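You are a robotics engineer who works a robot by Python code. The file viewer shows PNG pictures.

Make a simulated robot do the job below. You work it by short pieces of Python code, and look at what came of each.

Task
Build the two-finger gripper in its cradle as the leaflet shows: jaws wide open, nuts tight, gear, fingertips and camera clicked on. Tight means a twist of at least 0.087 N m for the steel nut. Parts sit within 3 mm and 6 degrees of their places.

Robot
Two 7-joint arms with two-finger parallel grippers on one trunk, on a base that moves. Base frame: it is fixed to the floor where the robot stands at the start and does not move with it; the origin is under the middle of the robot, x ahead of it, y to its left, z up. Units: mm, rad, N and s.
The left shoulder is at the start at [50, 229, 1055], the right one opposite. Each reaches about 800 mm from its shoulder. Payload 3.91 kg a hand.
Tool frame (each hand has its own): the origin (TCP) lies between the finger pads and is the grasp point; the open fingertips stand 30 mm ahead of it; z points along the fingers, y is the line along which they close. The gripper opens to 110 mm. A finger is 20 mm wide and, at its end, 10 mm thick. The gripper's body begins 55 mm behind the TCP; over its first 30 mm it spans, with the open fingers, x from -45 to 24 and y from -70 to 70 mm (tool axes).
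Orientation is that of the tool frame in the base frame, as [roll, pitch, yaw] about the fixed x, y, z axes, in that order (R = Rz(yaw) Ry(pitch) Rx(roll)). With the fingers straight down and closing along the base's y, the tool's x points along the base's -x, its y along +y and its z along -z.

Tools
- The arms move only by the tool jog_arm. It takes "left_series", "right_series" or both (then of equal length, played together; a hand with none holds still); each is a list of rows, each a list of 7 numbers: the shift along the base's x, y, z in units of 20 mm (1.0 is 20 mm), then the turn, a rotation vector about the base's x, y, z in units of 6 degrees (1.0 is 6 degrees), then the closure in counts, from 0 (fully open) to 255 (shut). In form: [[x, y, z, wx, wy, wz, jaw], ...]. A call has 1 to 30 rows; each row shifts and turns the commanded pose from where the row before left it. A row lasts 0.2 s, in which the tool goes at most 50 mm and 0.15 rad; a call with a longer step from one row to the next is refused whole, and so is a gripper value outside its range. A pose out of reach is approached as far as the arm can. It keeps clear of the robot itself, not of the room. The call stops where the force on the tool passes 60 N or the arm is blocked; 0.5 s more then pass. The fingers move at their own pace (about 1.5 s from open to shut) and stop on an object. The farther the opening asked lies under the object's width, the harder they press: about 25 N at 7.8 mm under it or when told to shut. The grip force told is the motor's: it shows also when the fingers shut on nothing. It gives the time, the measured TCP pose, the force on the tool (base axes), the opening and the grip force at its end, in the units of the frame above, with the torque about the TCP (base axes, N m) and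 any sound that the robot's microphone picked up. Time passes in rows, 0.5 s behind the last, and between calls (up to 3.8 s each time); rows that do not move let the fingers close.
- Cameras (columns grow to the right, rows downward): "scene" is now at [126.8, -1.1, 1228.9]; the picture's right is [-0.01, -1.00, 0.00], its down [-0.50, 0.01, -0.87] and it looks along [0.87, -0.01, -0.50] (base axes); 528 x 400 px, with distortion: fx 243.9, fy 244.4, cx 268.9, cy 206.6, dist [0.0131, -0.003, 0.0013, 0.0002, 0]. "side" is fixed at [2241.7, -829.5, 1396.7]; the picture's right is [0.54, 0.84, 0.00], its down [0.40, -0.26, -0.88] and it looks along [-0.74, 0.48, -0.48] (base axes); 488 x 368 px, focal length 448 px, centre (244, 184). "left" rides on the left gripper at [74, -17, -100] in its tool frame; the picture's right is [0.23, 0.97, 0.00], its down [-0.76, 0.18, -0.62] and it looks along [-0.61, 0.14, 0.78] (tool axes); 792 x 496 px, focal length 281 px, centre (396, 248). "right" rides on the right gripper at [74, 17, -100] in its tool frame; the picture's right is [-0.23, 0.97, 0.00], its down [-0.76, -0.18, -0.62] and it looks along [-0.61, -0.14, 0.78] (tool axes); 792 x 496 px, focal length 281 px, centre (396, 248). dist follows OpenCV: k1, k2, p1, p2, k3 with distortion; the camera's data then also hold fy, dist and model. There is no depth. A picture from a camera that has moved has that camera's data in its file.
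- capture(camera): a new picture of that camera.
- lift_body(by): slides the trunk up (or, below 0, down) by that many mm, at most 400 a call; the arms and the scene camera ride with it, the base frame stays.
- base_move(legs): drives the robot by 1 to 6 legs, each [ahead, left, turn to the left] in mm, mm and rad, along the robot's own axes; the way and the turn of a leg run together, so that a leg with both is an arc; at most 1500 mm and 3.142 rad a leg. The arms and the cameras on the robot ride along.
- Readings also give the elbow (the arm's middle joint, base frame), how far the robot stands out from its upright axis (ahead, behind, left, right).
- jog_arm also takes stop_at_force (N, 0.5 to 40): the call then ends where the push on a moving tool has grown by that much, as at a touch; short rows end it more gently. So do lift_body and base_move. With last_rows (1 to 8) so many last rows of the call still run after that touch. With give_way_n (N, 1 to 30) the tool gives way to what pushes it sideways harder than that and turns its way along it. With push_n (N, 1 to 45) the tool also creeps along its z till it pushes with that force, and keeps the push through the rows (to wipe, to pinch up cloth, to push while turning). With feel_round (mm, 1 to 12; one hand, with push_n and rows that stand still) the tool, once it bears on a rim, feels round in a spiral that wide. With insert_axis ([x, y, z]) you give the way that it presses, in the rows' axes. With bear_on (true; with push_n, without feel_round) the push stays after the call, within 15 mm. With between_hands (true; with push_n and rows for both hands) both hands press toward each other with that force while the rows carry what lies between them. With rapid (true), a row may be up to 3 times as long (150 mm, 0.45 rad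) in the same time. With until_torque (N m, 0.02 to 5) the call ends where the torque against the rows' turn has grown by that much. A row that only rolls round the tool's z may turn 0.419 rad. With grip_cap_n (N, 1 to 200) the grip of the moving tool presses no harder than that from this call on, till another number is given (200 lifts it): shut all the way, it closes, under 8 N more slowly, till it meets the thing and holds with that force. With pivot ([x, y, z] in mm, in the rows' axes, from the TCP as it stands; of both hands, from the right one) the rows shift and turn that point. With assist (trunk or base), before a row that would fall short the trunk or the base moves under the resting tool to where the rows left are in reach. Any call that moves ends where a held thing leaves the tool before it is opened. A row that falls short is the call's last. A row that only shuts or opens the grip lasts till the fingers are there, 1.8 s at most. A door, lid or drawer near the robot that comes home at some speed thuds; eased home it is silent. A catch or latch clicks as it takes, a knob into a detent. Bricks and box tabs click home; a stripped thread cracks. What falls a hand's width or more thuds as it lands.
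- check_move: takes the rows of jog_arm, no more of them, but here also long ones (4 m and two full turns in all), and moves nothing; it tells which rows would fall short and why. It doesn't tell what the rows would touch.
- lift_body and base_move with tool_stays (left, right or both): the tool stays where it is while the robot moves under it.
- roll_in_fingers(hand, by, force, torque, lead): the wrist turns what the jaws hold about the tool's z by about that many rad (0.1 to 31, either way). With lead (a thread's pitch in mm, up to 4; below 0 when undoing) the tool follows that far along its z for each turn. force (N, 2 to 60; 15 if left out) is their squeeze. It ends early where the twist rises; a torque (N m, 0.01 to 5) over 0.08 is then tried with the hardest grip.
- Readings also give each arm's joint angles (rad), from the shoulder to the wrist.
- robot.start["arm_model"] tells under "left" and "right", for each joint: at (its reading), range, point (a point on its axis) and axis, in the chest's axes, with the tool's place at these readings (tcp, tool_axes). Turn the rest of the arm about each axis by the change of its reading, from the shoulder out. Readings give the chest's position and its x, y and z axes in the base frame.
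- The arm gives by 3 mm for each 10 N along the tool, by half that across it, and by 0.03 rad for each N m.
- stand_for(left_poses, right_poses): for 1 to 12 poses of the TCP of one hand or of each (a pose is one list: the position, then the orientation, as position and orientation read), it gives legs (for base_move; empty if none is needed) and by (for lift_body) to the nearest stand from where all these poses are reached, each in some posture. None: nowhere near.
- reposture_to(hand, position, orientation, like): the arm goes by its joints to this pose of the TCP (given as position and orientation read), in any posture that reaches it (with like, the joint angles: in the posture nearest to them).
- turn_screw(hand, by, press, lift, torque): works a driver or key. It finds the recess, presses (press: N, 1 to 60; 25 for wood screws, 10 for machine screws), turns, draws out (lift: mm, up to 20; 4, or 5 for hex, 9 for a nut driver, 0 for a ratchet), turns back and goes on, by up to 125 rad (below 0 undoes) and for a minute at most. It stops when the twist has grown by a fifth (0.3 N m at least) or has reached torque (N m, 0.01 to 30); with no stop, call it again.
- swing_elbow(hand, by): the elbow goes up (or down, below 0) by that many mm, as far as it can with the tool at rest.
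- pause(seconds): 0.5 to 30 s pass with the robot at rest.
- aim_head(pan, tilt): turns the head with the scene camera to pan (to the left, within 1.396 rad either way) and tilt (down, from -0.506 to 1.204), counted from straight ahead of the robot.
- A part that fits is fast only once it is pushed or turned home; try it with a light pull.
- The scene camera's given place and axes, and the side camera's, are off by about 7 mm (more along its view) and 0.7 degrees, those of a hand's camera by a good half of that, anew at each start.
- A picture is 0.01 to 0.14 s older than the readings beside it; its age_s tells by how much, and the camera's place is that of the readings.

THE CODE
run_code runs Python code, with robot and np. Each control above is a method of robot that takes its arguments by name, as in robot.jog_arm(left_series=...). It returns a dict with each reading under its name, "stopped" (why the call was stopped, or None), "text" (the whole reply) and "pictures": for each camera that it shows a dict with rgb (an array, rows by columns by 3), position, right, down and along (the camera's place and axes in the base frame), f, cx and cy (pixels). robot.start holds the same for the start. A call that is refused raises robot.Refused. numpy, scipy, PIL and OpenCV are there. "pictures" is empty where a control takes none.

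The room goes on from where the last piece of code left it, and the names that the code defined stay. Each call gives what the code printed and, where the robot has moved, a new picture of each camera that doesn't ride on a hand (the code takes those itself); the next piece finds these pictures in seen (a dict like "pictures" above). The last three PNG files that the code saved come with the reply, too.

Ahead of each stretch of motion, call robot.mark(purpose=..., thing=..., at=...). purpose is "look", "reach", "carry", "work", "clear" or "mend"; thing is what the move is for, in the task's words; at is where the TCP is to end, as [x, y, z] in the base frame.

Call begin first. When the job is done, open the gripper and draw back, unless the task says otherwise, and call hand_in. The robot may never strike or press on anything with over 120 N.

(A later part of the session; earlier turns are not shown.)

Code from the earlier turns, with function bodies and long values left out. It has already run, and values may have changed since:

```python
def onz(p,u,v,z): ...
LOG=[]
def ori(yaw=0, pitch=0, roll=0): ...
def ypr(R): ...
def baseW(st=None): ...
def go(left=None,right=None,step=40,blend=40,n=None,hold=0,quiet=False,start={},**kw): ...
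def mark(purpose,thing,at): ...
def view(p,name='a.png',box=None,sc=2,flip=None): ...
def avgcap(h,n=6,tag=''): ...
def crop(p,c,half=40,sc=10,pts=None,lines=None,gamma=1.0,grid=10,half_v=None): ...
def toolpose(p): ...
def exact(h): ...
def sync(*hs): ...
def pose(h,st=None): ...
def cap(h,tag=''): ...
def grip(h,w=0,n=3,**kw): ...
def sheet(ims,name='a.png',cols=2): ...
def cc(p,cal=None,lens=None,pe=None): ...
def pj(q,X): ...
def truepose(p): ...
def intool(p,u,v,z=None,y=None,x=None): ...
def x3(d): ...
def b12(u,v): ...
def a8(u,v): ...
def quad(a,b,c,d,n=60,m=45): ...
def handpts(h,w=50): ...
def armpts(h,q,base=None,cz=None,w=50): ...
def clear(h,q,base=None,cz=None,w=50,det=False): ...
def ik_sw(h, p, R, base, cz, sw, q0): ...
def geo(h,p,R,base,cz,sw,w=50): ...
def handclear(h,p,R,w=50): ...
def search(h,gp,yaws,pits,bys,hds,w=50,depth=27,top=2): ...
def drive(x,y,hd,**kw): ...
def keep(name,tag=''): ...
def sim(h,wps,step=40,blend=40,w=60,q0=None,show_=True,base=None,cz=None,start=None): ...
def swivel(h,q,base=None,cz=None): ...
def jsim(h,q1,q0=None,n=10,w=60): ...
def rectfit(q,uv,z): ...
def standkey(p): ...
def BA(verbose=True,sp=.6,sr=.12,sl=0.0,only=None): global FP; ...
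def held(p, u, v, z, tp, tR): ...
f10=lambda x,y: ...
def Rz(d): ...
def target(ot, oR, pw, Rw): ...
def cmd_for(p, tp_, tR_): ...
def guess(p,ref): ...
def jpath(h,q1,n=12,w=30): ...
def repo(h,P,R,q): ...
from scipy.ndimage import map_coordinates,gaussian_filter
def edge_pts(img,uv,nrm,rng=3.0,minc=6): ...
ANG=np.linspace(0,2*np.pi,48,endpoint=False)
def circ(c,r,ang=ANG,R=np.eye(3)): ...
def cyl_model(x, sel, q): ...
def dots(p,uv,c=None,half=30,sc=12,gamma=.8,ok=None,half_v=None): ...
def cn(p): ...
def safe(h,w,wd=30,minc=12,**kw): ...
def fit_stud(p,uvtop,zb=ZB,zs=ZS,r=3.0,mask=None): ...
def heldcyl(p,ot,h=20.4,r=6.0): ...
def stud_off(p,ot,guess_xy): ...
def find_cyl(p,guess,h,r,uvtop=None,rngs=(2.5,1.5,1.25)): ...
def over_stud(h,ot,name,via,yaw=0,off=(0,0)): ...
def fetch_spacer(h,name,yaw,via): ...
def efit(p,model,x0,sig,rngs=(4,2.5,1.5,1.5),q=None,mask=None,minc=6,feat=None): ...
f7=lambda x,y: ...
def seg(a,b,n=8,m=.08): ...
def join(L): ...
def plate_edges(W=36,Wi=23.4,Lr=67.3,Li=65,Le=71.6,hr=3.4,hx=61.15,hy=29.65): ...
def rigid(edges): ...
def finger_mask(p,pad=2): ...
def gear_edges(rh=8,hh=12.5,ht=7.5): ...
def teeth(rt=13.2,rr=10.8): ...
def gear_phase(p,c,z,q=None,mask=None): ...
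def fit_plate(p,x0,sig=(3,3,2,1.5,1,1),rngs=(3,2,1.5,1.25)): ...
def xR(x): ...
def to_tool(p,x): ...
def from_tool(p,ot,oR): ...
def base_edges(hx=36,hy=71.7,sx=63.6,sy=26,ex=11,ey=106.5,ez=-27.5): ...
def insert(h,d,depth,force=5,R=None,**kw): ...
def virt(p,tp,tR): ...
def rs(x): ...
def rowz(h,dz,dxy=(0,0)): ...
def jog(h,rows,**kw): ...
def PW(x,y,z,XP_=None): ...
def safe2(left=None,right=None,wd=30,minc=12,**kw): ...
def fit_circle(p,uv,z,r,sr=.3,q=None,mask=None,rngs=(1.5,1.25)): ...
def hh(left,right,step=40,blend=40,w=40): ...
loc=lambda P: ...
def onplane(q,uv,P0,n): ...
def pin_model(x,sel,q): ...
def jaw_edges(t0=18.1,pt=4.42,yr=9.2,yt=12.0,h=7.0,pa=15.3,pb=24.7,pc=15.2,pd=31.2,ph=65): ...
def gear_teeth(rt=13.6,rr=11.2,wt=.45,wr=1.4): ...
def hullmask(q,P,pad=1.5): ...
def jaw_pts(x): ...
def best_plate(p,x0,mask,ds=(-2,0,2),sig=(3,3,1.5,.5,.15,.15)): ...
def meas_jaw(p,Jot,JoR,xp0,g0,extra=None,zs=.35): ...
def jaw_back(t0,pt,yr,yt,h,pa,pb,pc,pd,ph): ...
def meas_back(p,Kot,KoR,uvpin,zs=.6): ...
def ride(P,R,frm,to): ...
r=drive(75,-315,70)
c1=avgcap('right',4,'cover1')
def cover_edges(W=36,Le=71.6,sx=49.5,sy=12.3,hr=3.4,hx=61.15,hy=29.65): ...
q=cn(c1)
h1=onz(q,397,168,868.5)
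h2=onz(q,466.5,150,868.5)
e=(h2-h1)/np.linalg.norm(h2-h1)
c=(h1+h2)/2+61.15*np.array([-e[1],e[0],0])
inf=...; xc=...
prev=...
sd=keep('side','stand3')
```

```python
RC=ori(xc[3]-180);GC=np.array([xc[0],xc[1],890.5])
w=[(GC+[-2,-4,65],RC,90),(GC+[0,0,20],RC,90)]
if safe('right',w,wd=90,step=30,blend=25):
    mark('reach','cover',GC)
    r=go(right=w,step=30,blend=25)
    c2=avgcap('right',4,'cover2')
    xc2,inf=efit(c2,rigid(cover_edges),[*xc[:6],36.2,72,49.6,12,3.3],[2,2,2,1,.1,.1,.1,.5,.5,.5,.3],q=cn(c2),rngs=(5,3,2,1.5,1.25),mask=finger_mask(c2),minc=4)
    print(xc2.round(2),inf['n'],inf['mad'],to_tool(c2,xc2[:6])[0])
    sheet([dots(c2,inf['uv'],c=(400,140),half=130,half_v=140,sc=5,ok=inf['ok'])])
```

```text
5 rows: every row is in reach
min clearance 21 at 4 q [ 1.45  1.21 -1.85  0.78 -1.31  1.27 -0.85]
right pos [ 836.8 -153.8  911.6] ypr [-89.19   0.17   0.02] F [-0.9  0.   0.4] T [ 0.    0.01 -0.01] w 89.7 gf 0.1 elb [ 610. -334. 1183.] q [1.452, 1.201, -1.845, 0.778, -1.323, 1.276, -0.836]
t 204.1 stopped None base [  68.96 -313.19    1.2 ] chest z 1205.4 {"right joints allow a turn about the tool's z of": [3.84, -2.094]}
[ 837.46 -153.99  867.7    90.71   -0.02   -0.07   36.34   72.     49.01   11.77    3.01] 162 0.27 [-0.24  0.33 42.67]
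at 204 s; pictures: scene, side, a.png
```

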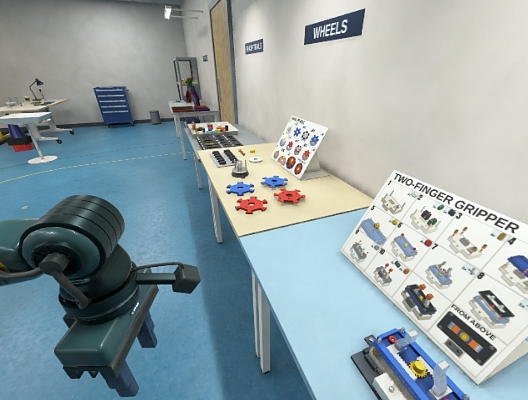

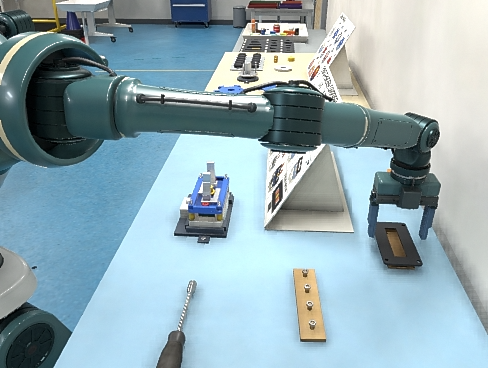

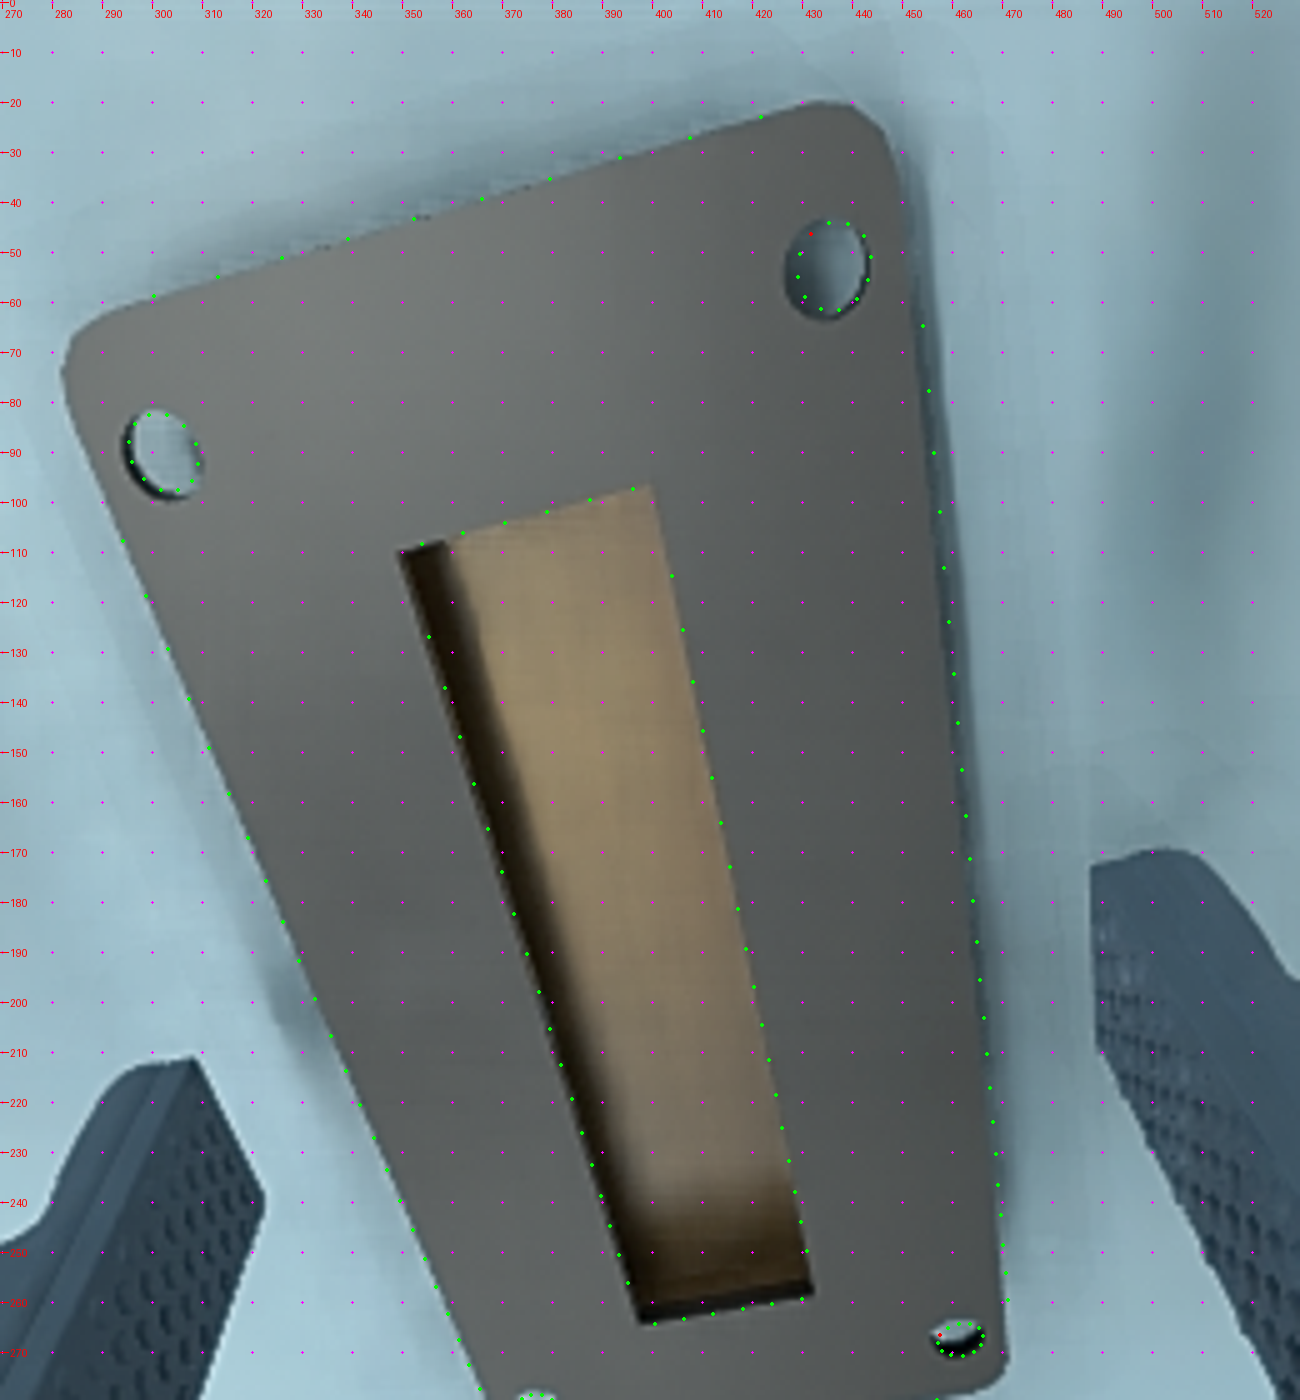

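```python
q=cn(c2);img=gaussian_filter(c2['rgb'].astype(float).mean(2),.4)
for k in(-6,0,6):
    P=xc2[:3]+xR(xc2[:6])@[-xc2[8],k,0];ts=np.arange(-1.5,7,.5);uv=pj(q,P-ts[:,None]*[0,0,1.]);print(map_coordinates(img,[uv[:,1],uv[:,0]],order=1).round(0))
P=xc2[:3]+xR(xc2[:6])@[-61.15-3.4,29.65,0];uv=pj(q,P-ts[:,None]*[0,0,1.]);print(ts);print(map_coordinates(img,[uv[:,1],uv[:,0]],order=1).round(0))
```

```text
[72. 76. 67. 47. 31. 18. 12. 11. 11. 11. 15. 23. 28. 27. 26. 26. 25.]
[76. 74. 66. 52. 30. 17. 14. 13. 13. 15. 19. 22. 24. 26. 25. 24. 23.]
[78. 80. 70. 44. 25. 16. 11. 13. 13. 13. 14. 20. 24. 24. 23. 23. 22.]
[-1.5 -1.  -0.5  0.   0.5  1.   1.5  2.   2.5  3.   3.5  4.   4.5  5.   5.5  6.   6.5]
[ 81.  77.  65.  48.  25.  11.   6.  12.  27.  56.  98. 129. 149. 159. 157. 145. 117.]
at 204 s; pictures: none, as the robot has not moved
```

```python
pR,RR_=pose('right');o_,_=to_tool(c2,xc2[:6])
T=pR+RR_@[o_[0],o_[1],0]+[0,0,-19.5]
r=go(right=[(T,ori(xc2[3]-180),82)],n=3)
grip('right',0,2)
c3=avgcap('right',4,'cover held');CD=[36.3,72,49.1,11.8,3.4];cm=rigid(lambda:cover_edges(*CD))
xc3,inf=efit(c3,cm,xc2[:6],[2,2,2,1,.5,.5],q=cn(c3),rngs=(4,3,2,1.5,1.25),mask=finger_mask(c3),minc=4)
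Cot,CoR=to_tool(c3,xc3);print(xc3.round(2),inf['n'],inf['mad'],Cot,CoR.round(3))
sheet([dots(c3,inf['uv'],c=(390,160),half=130,half_v=150,sc=5,ok=inf['ok'])])
```

```text
right pos [ 837.8 -155.3  890.7] ypr [-89.36  -0.17  -0.15] F [ 0.  -0.2  0.4] T [-0.02 -0.01  0.01] w 81.5 gf 0.0 elb [ 612. -327. 1176.] q [1.388, 1.18, -1.836, 0.735, -1.281, 1.232, -0.864]
t 205.5 stopped None base [  68.96 -313.19    1.2 ] chest z 1205.4 {"right joints allow a turn about the tool's z of": [3.84, -2.094]}
right pos [ 836.1 -154.1  890.3] ypr [-89.36  -0.17  -0.15] F [ 0.  -0.4  0.6] T [ 0.01 -0.04  0.01] w 71.8 gf 19.3 elb [ 613. -329. 1175.] q [1.389, 1.182, -1.836, 0.74, -1.283, 1.232, -0.86]
t 206.5 stopped None base [  68.96 -313.19    1.2 ] chest z 1205.4 {'left_mean force': [0.06, 0.22, 0.07], 'right_mean force': [0.38, 0.01, -0.04], "right joints allow a turn about the tool's z of": [3.84, -2.094]}
[ 836.07 -154.68  869.07   90.63   -0.16   -0.06] 137 0.23 [ 0.75  0.28 22.55] [[ 1.    0.    0.  ]
 [ 0.   -1.   -0.01]
 [ 0.    0.01 -1.  ]]
at 207 s; pictures: scene, side, a.png
```

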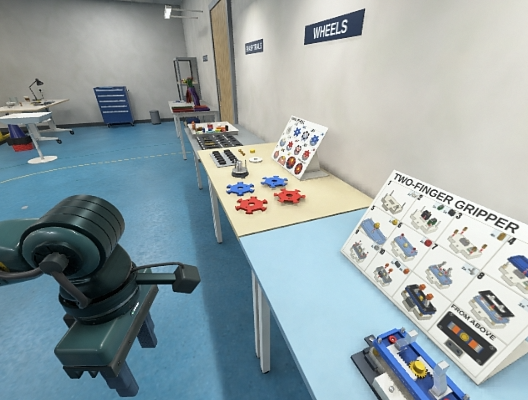

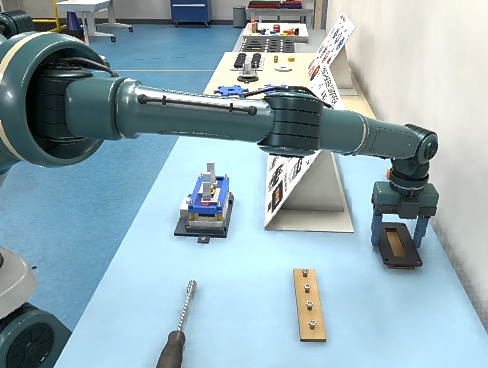

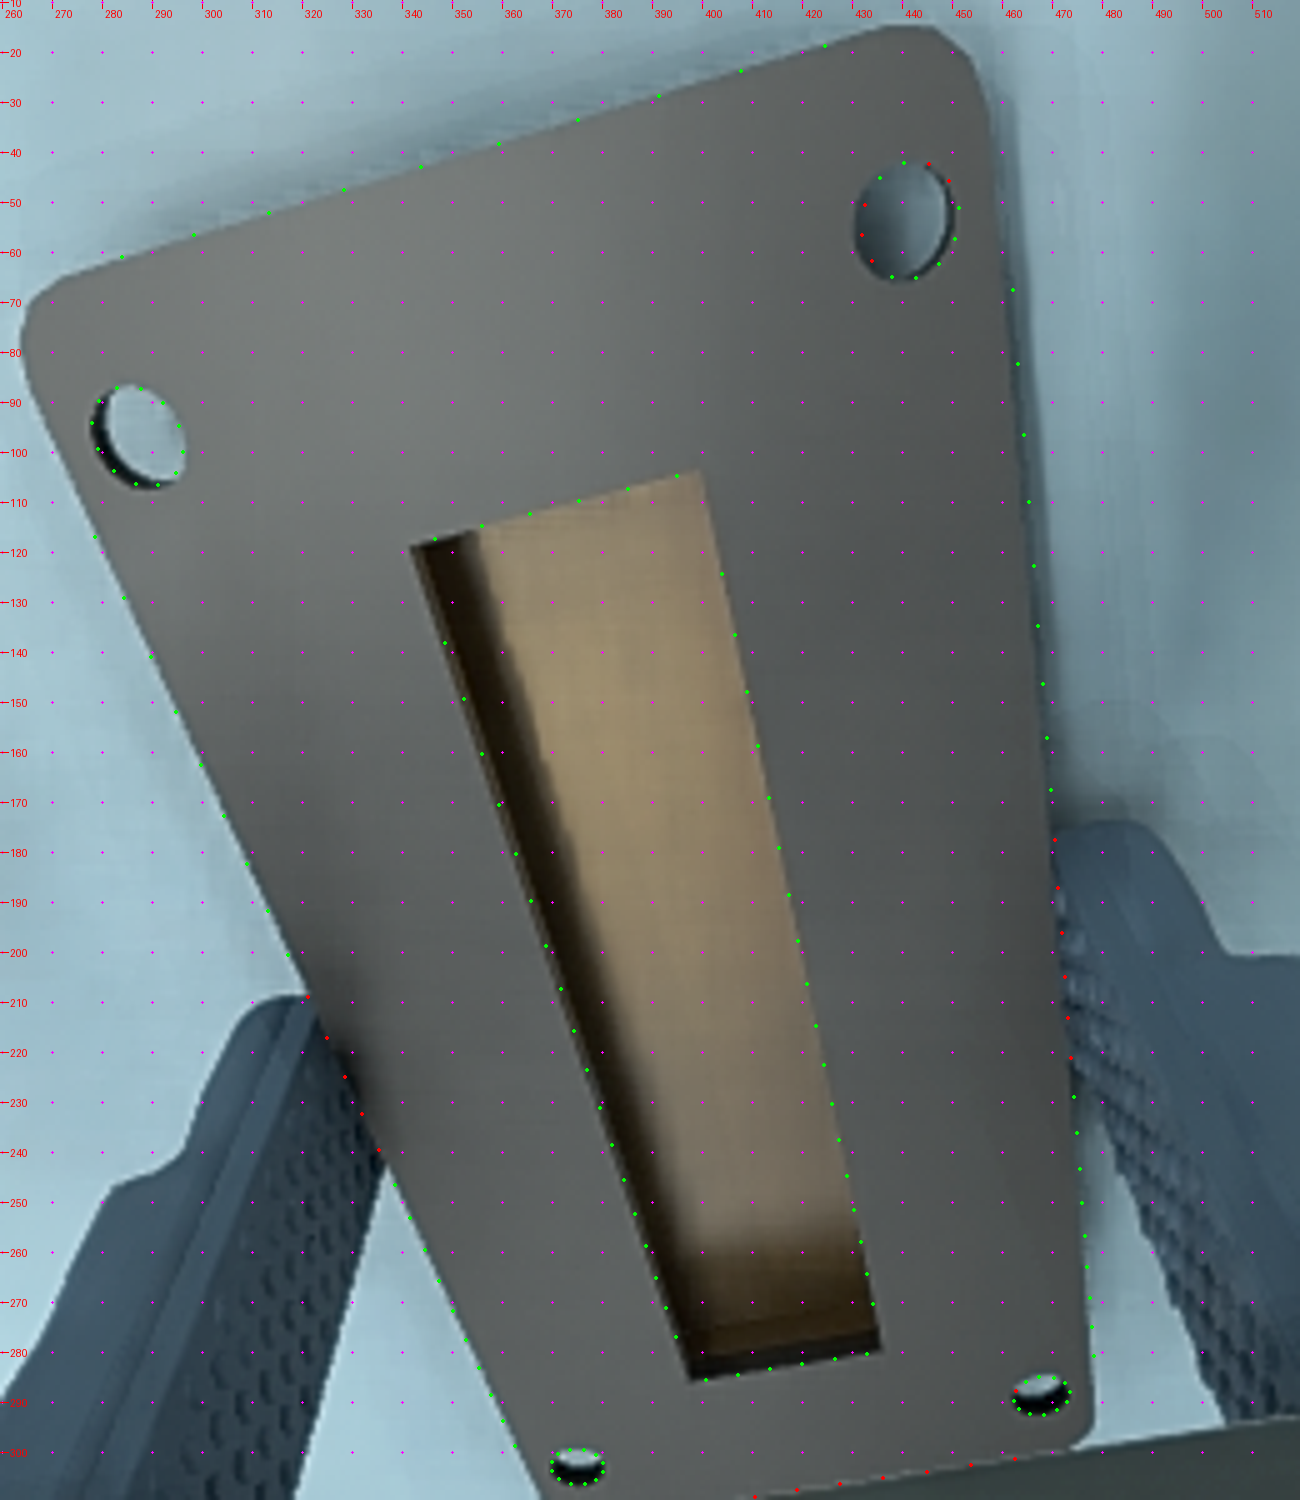

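```python
XP=np.array([446.6,-65.3,916.3,90.45,0,0])
TC,RC=target(Cot,CoR,[XP[0],XP[1],990],Rz(XP[3]));print(TC,ypr(RC))
pR,RR_=pose('right')
w=[(pR+[0,0,35],RR_,0),((790,-250,985),RC,0),((560,-255,1020),RC,0),(TC+[12,-45,6],RC,0),(TC,RC,0)]
sim('right',w,step=35,blend=35,w=72)
if safe('right',w,wd=72,step=35,blend=35):
    mark('carry','cover',TC-[0,0,68])
    r=go(right=w,step=35,blend=35)
    c4=avgcap('right',4,'cover hover');view(c4,'a.png',box=(200,0,600,330),sc=4)
```

```text
[ 446.46  -66.07 1012.55] [-89.53  -0.05  -0.34]
0 [ 836. -156.  900.] [ 1.41  1.2  -1.84  0.76 -1.3   1.25 -0.86] 0.0 [83.0, 67.0, 21.0] [ 610. -331. 1180.]
1 [ 836. -156.  917.] [ 1.46  1.22 -1.83  0.79 -1.33  1.29 -0.84] 0.0 [75.0, 68.0, 21.0] [ 610. -338. 1187.]
2 [ 830. -168.  934.] [ 1.52  1.3  -1.83  0.9  -1.38  1.32 -0.8 ] 0.0 [65.0, 77.0, 27.0] [ 611. -361. 1195.]
3 [ 817. -195.  951.] [ 1.57  1.43 -1.81  1.08 -1.45  1.36 -0.74] 0.0 [65.0, 83.0, 40.0] [ 607. -401. 1201.]
4 [ 804. -221.  967.] [ 1.61  1.55 -1.78  1.22 -1.51  1.42 -0.71] 0.0 [80.0, 98.0, 53.0] [ 599. -436. 1202.]
5 [ 786. -242.  981.] [ 1.63  1.65 -1.74  1.36 -1.55  1.47 -0.67] 0.0 [71.0, 110.0, 71.0] [ 589. -466. 1202.]
6 [ 759. -251.  990.] [ 1.64  1.73 -1.71  1.52 -1.57  1.5  -0.59] 0.0 [53.0, 112.0, 98.0] [ 578. -489. 1200.]
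7 [ 725. -251.  995.] [ 1.65  1.8  -1.69  1.68 -1.59  1.53 -0.5 ] 0.0 [34.0, 110.0, 132.0] [ 568. -507. 1199.]
8 [ 692. -252. 1000.] [ 1.65  1.85 -1.68  1.83 -1.59  1.55 -0.4 ] 0.0 [32.0, 116.0, 165.0] [ 559. -521. 1198.]
9 [ 658. -253. 1005.] [ 1.65  1.9  -1.66  1.97 -1.6   1.57 -0.31] 0.0 [47.0, 128.0, 199.0] [ 551. -533. 1197.]
10 [ 625. -254. 1010.] [ 1.66  1.94 -1.65  2.1  -1.59  1.59 -0.22] 0.0 [70.0, 146.0, 232.0] [ 543. -543. 1196.]
11 [ 591. -254. 1015.] [ 1.66  1.97 -1.64  2.22 -1.58  1.61 -0.12] 0.0 [97.0, 167.0, 266.0] [ 538. -550. 1195.]
12 [ 562. -247. 1019.] [ 1.66  1.95 -1.63  2.32 -1.57  1.62 -0.02] 0.0 [117.0, 183.0, 295.0] [ 541. -546. 1195.]
13 [ 539. -225. 1020.] [ 1.67  1.87 -1.63  2.36 -1.56  1.61  0.11] 0.0 [115.0, 188.0, 318.0] [ 557. -525. 1197.]
14 [ 519. -198. 1019.] [ 1.66  1.75 -1.64  2.37 -1.56  1.6   0.24] 0.0 [106.0, 191.0, 307.0] [ 576. -493. 1201.]
15 [ 500. -170. 1019.] [ 1.66  1.62 -1.64  2.36 -1.56  1.58  0.37] 0.0 [101.0, 199.0, 291.0] [ 592. -456. 1204.]
16 [ 480. -142. 1019.] [ 1.66  1.48 -1.65  2.34 -1.55  1.57  0.48] 0.0 [106.0, 209.0, 279.0] [ 604. -417. 1208.]
17 [ 462. -114. 1018.] [ 1.65  1.35 -1.65  2.3  -1.55  1.56  0.57] 0.0 [117.0, 203.0, 273.0] [ 610. -376. 1211.]
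18 [ 453.  -90. 1016.] [ 1.64  1.26 -1.65  2.24 -1.56  1.54  0.61] 0.0 [123.0, 193.0, 272.0] [ 611. -347. 1212.]
19 [ 449.  -74. 1014.] [ 1.64  1.2  -1.65  2.2  -1.56  1.54  0.62] 0.0 [126.0, 185.0, 273.0] [ 610. -328. 1212.]
20 [ 446.  -66. 1013.] [ 1.63  1.17 -1.65  2.17 -1.56  1.53  0.63] 0.0 [127.0, 182.0, 273.0] [ 610. -319. 1212.]
21 rows: every row is in reach
min clearance 21 at 0 q [ 1.63  1.17 -1.65  2.17 -1.56  1.53  0.63]
right pos [ 448.7  -63.8 1011.6] ypr [-89.36  -0.11  -0.15] F [ 0.4  0.  -1.4] T [-0.01 -0.01  0.  ] w 71.8 gf 19.6 elb [ 610. -315. 1223.] q [1.714, 1.148, -1.744, 2.159, -1.543, 1.499, 0.627]
t 211.0 stopped None base [  68.96 -313.19    1.2 ] chest z 1202.7 {"right joints allow a turn about the tool's z of": [2.269, -3.491]}
at 211 s; pictures: scene, side, a.png
```

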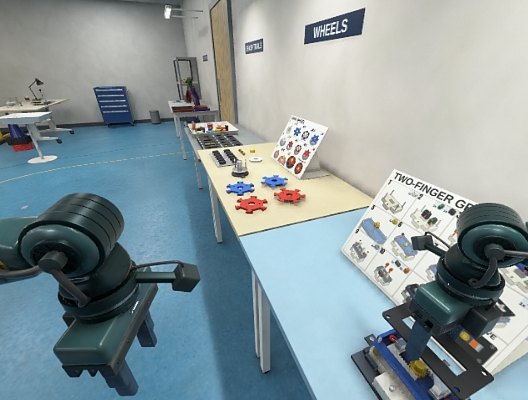

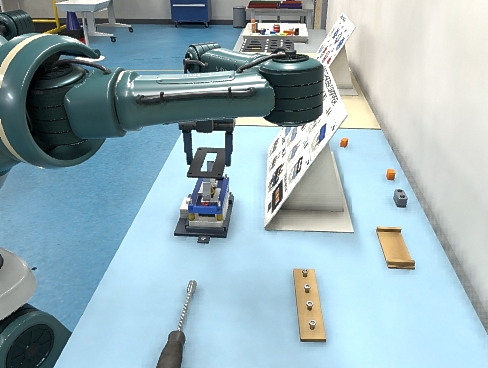

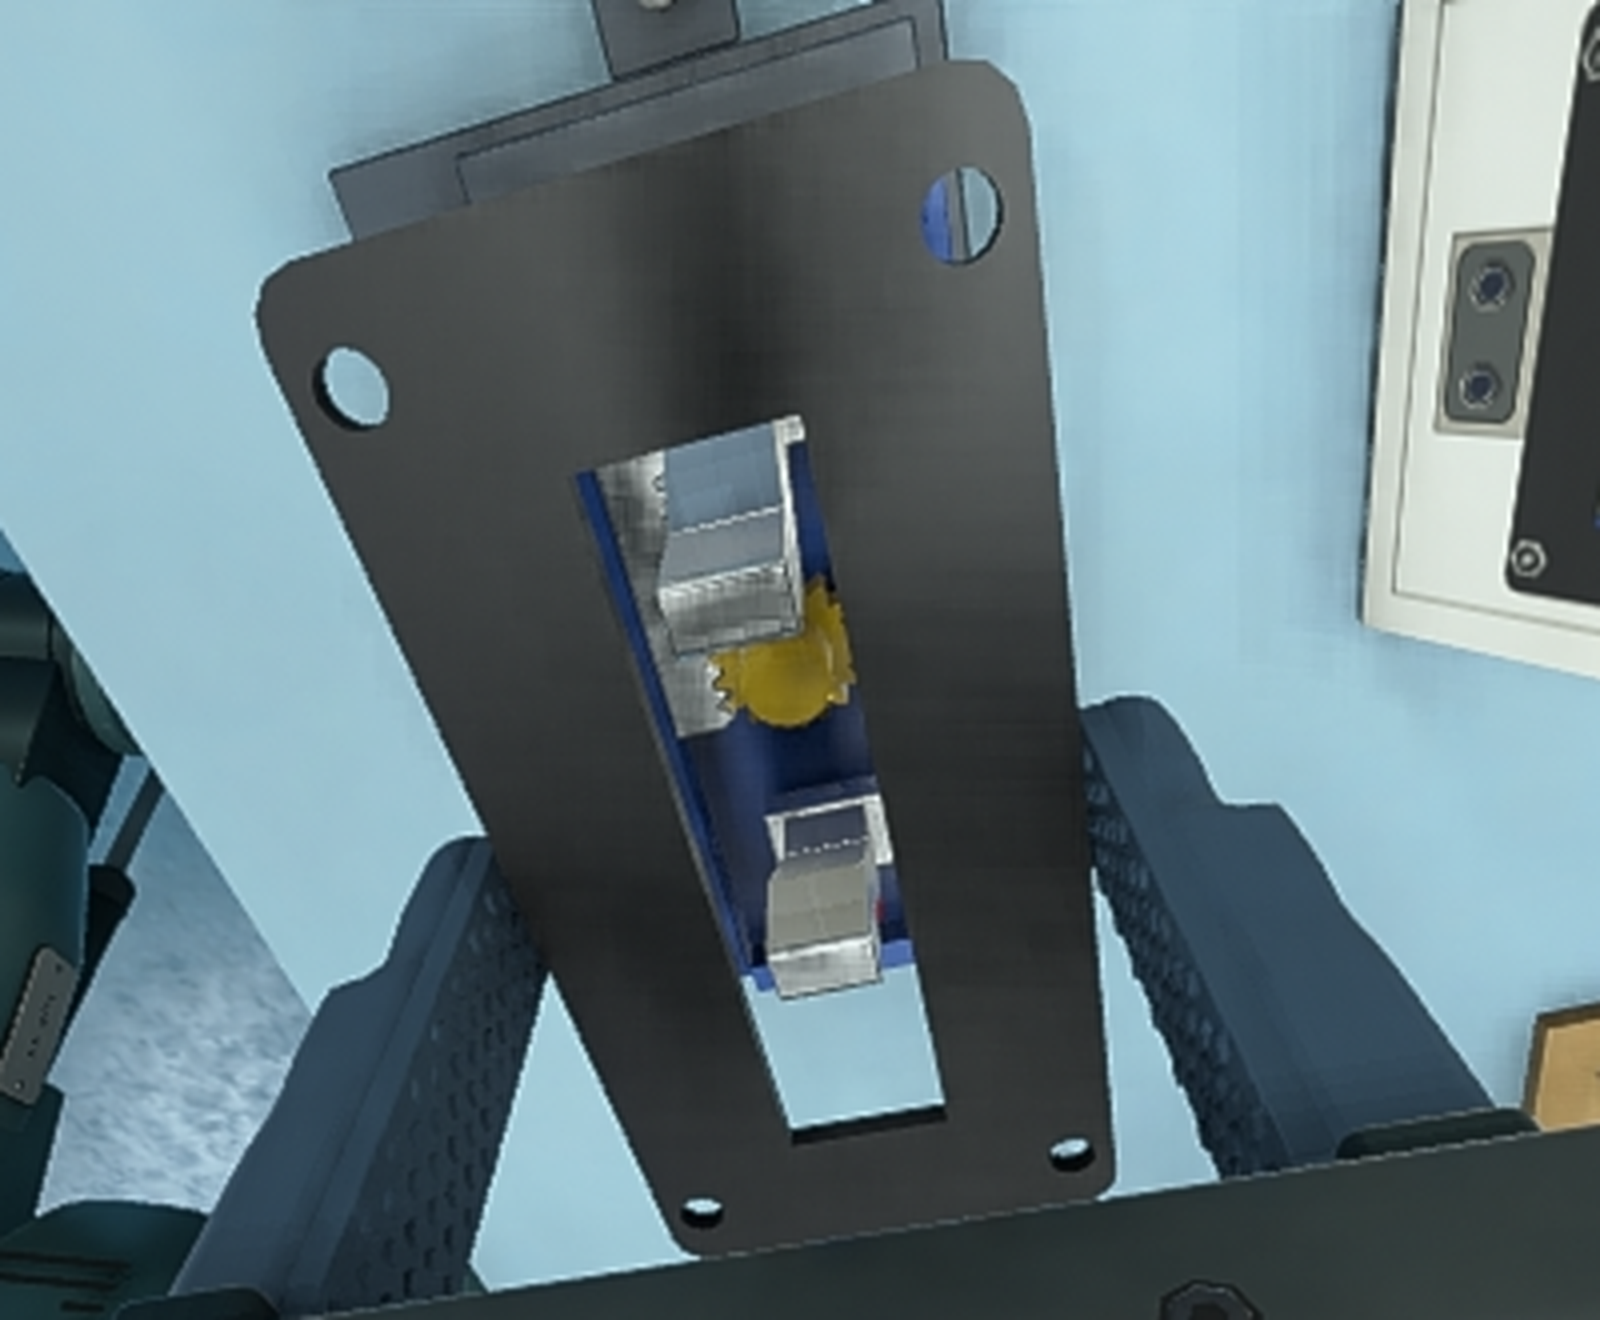

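```python
q=cn(c4)
xc4,inf=efit(c4,cm,from_tool(c4,Cot,CoR),[1,1,1,.5,.5,.5],q=q,rngs=(2,1.5,1.25),mask=finger_mask(c4),minc=4);print('cover',xc4.round(2),inf['mad'],to_tool(c4,xc4)[0])
for uv in([(365,148.5),(396,141),(400,158.5),(368.5,163.5)],[(392.5,238),(418.5,234),(420.5,245.5),(395,249.5)]):
    print(rectfit(q,uv,973.5))
print('hub',fit_circle(c4,(396,168),927,7.8))
sheet([crop(c4,(385,155),30,13),crop(c4,(407,235),30,13)])
```

```text
cover [447.55 -64.15 987.37  90.91   0.64   0.11] 0.31 [ 0.76  0.1  23.37]
(array([445.65, -37.16, 973.5 ]), np.float64(15.5), np.float64(8.0), np.float64(-1.3), np.float64(-91.2))
(array([446.58, -92.4 , 973.5 ]), np.float64(15.7), np.float64(8.8), np.float64(-1.3), np.float64(-92.4))
hub (array([445.75, -65.47, 927.  ]), np.float64(8.30277539979769), 0.23)
at 211 s; pictures: a.png
```

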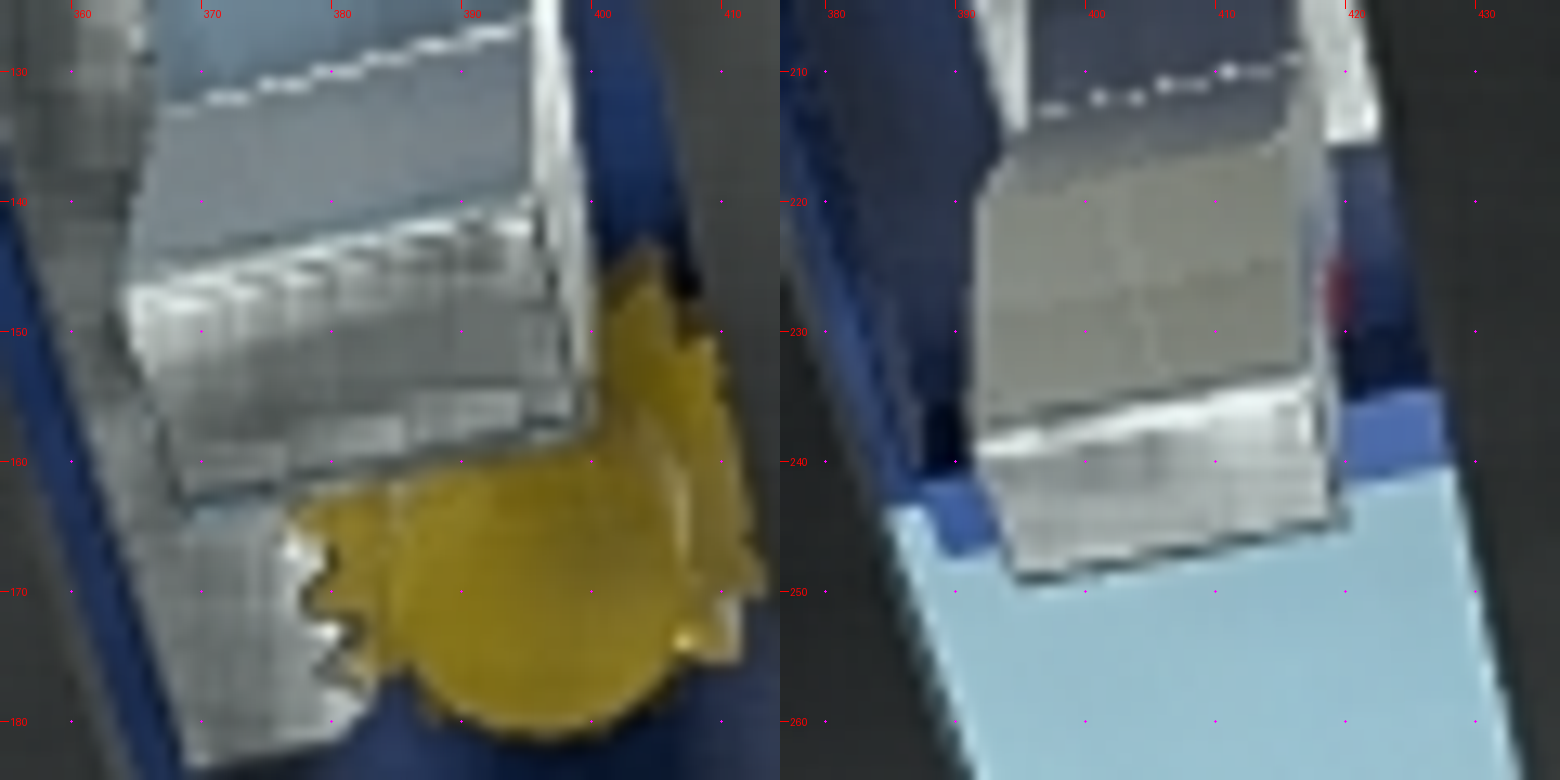

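```python
Cot,CoR=to_tool(c4,xc4)
TC,RC=target(Cot,CoR,[446.4,-64.9,933.5],Rz(90.5));print(TC,ypr(RC))
pR,_=pose('right')
r=go(right=[(np.r_[TC[:2],pR[2]-12],RC,0),(TC,RC,0)],step=18,blend=8)
c5=avgcap('right',6,'cover hover2')
xc5,inf=efit(c5,cm,from_tool(c5,Cot,CoR),[1,1,1,.5,.5,.5],q=cn(c5),rngs=(2,1.5,1.25),mask=finger_mask(c5),minc=4);print('cover',xc5.round(2),inf['mad'],to_tool(c5,xc5)[0])
view(c5,'a.png',box=(230,0,530,330),sc=4)
sheet([crop(c5,uv,20,14) for uv in[(288,97),(440,54),(376,301),(467,288)]],'b.png')
```

```text
[446.37 -65.97 956.86] [-89.7   -0.76  -0.16]
right pos [447.2 -65.9 956.1] ypr [-89.93  -0.69  -0.09] F [-1.4  0.2 -0.1] T [0.   0.   0.02] w 71.8 gf 19.3 elb [ 613. -313. 1200.] q [1.593, 1.14, -1.799, 2.154, -1.684, 1.382, 0.654]
t 212.2 stopped None base [  68.96 -313.19    1.2 ] chest z 1202.8 {"right joints allow a turn about the tool's z of": [2.269, -3.665]}
cover [446.61 -65.36 932.98  90.28  -0.18   0.05] 0.35 [ 0.69  0.11 23.28]
at 212 s; pictures: scene, side, a.png, b.png
```

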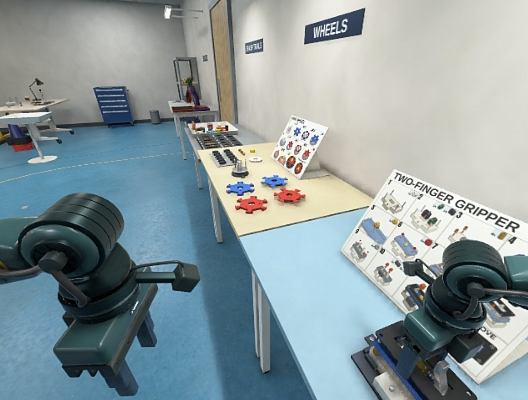

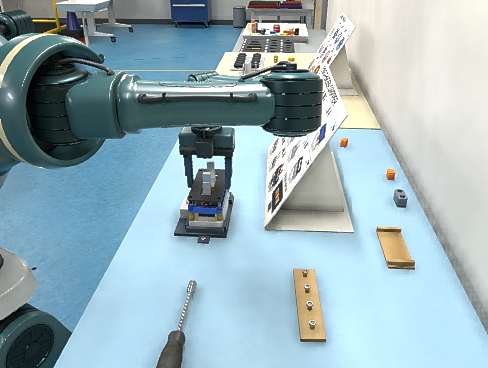

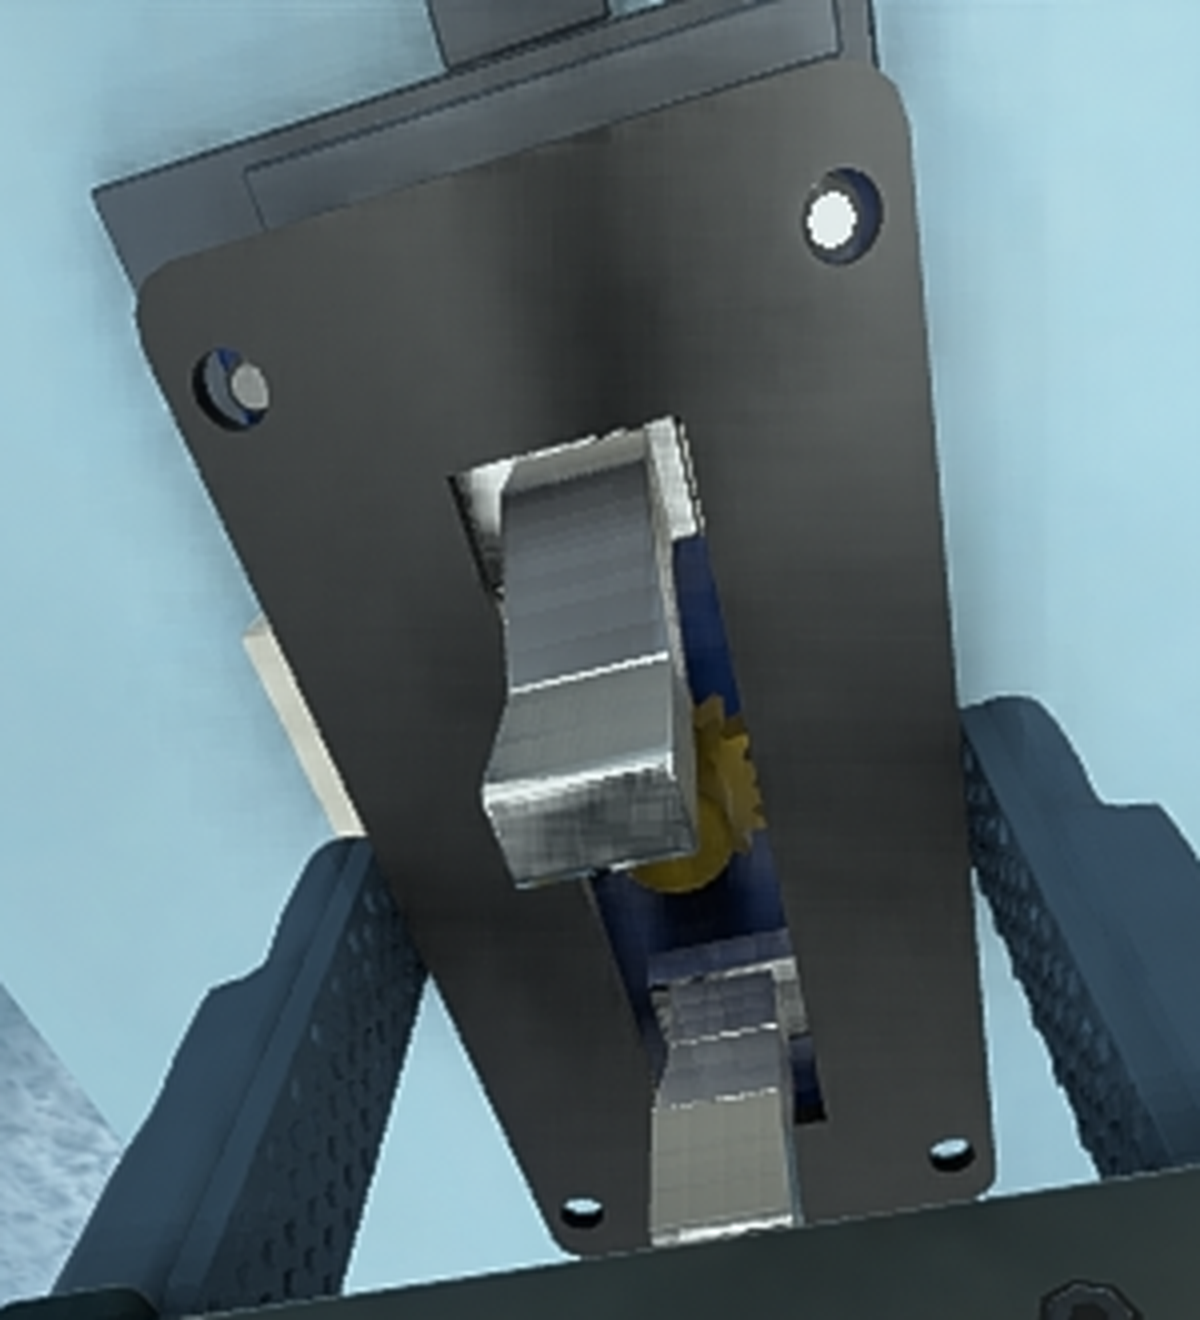

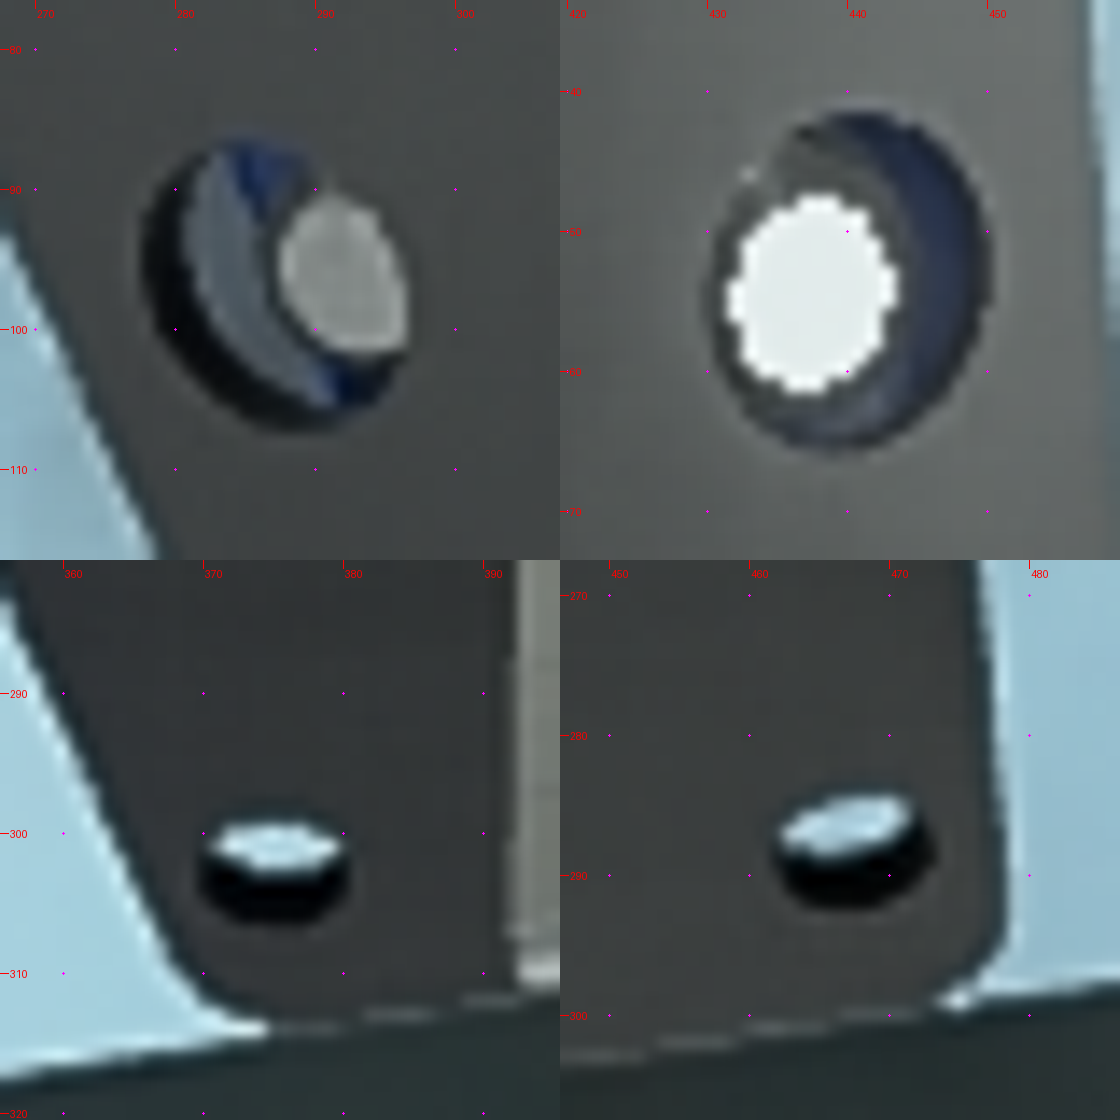

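```python
q=cn(c5);Rc=xR(xc5);rel=lambda P:(Rc.T@(np.array(P[:3])-xc5[:3]))
hs=[fit_circle(c5,uv,(xc5[:3]+Rc@[61.15,0,0])[2],3.6)[:2] for uv in[(287,96.8),(440,53.5)]];print('holes',[(rel(h[0]).round(2),round(h[1],2)) for h in hs])
hs=[fit_circle(c5,uv,(xc5[:3]+Rc@[-61.15,0,0])[2],3.6)[:2] for uv in[(375,302.8),(467.4,288.4)]];print('far holes',[(rel(h[0]).round(2),round(h[1],2)) for h in hs])
for z in(926,927,928):
    S=[fit_circle(c5,uv,z,2.1)[:2] for uv in[(292.3,96.2),(437.3,54.4)]];print(z,[(rel(s[0]).round(2),round(s[1],2)) for s in S],np.linalg.norm(S[0][0]-S[1][0]).round(2))
xb=np.r_[PW(22.6,-46.1,908.3),90.45,0,0]
sheet([crop(c5,(415,265),42,11)])
```

```text
holes [(array([61.1 , 29.81, -0.03]), np.float64(3.56)), (array([ 61.07, -29.64,   0.03]), np.float64(3.57))]
far holes [(array([-61.23,  29.72,  -0.03]), np.float64(3.56)), (array([-61.31, -29.52,   0.03]), np.float64(3.5))]
926 [(array([60.28, 30.39, -7.2 ]), np.float64(1.91)), (array([ 60.51, -29.4 ,  -7.14]), np.float64(2.16))] 59.79
927 [(array([60.37, 30.03, -6.2 ]), np.float64(1.89)), (array([ 60.6 , -29.3 ,  -6.15]), np.float64(2.15))] 59.33
928 [(array([60.46, 29.66, -5.2 ]), np.float64(1.88)), (array([ 60.68, -29.2 ,  -5.15]), np.float64(2.13))] 58.86
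at 212 s; pictures: a.png
```

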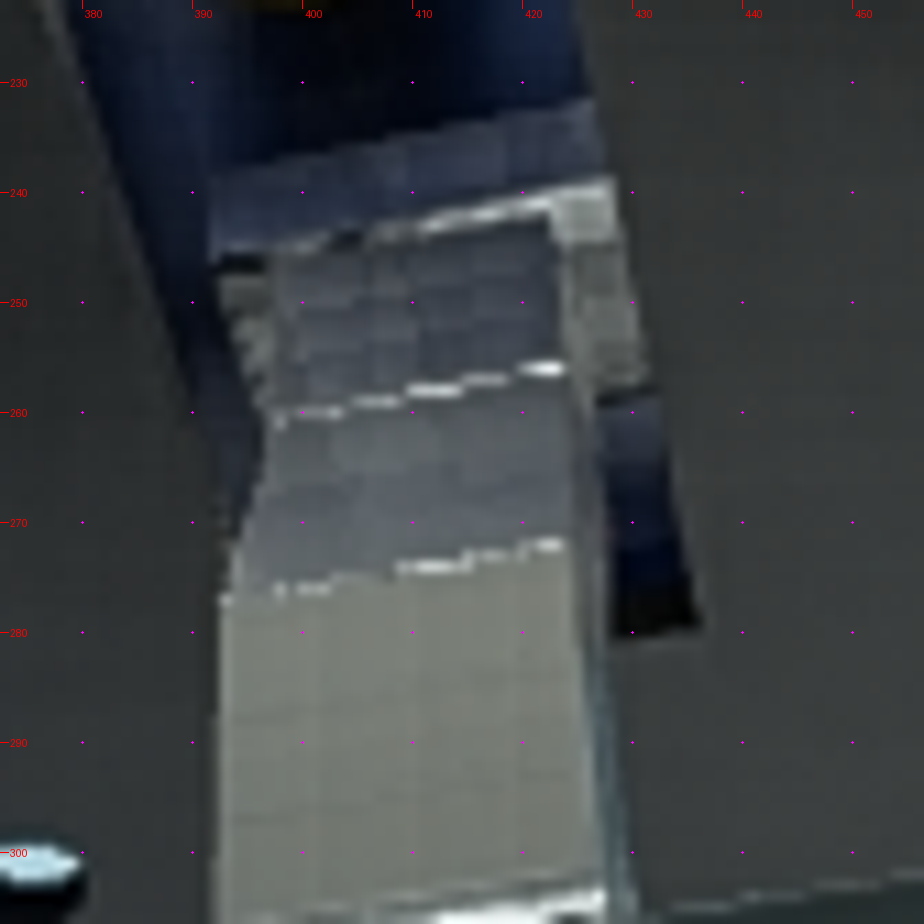

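```python
pR,RR_=pose('right');Cot,CoR=to_tool(c5,xc5)
r=insert('right',(0,-0.6),14.5,force=5,R=Rz(.25)@RR_)
c6=avgcap('right',6,'cover down')
xc6,inf=efit(c6,cm,from_tool(c6,Cot,CoR),[1,1,1,.5,.5,.5],q=cn(c6),rngs=(2,1.5,1.25),mask=finger_mask(c6),minc=4);print('cover',xc6.round(2),inf['mad'],to_tool(c6,xc6)[0])
view(c6,'a.png',box=(230,0,530,330),sc=4)
```

```text
right pos [446.5 -66.8 945.3] ypr [-89.93  -0.57   0.03] F [ 0.7 -0.4  1.2] T [-0.02 -0.03  0.  ] w 71.8 gf 19.6 elb [ 610. -313. 1197.] q [1.569, 1.138, -1.808, 2.15, -1.71, 1.363, 0.658]
t 213.9 stopped stopped in row 5 (right hand): the force on the tool changed by as much as was asked; the commanded pose now lies on the row's line, as far along as the tool got base [  68.96 -313.19    1.2 ] chest z 1202.7 {"right joints allow a turn about the tool's z of": [2.269, -3.665], 'stopped in row 5 (right hand)': "the force on the tool changed by as much as was asked; the commanded pose now lies on the row's line, as far along as the tool got"}
went [ 0.47 -0.46 -9.68] [-89.86  -0.73  -0.02]
cover [447.09 -65.89 923.1   90.34  -0.26   0.16] 0.37 [ 0.6   0.07 23.48]
at 214 s; pictures: scene, side, a.png
```

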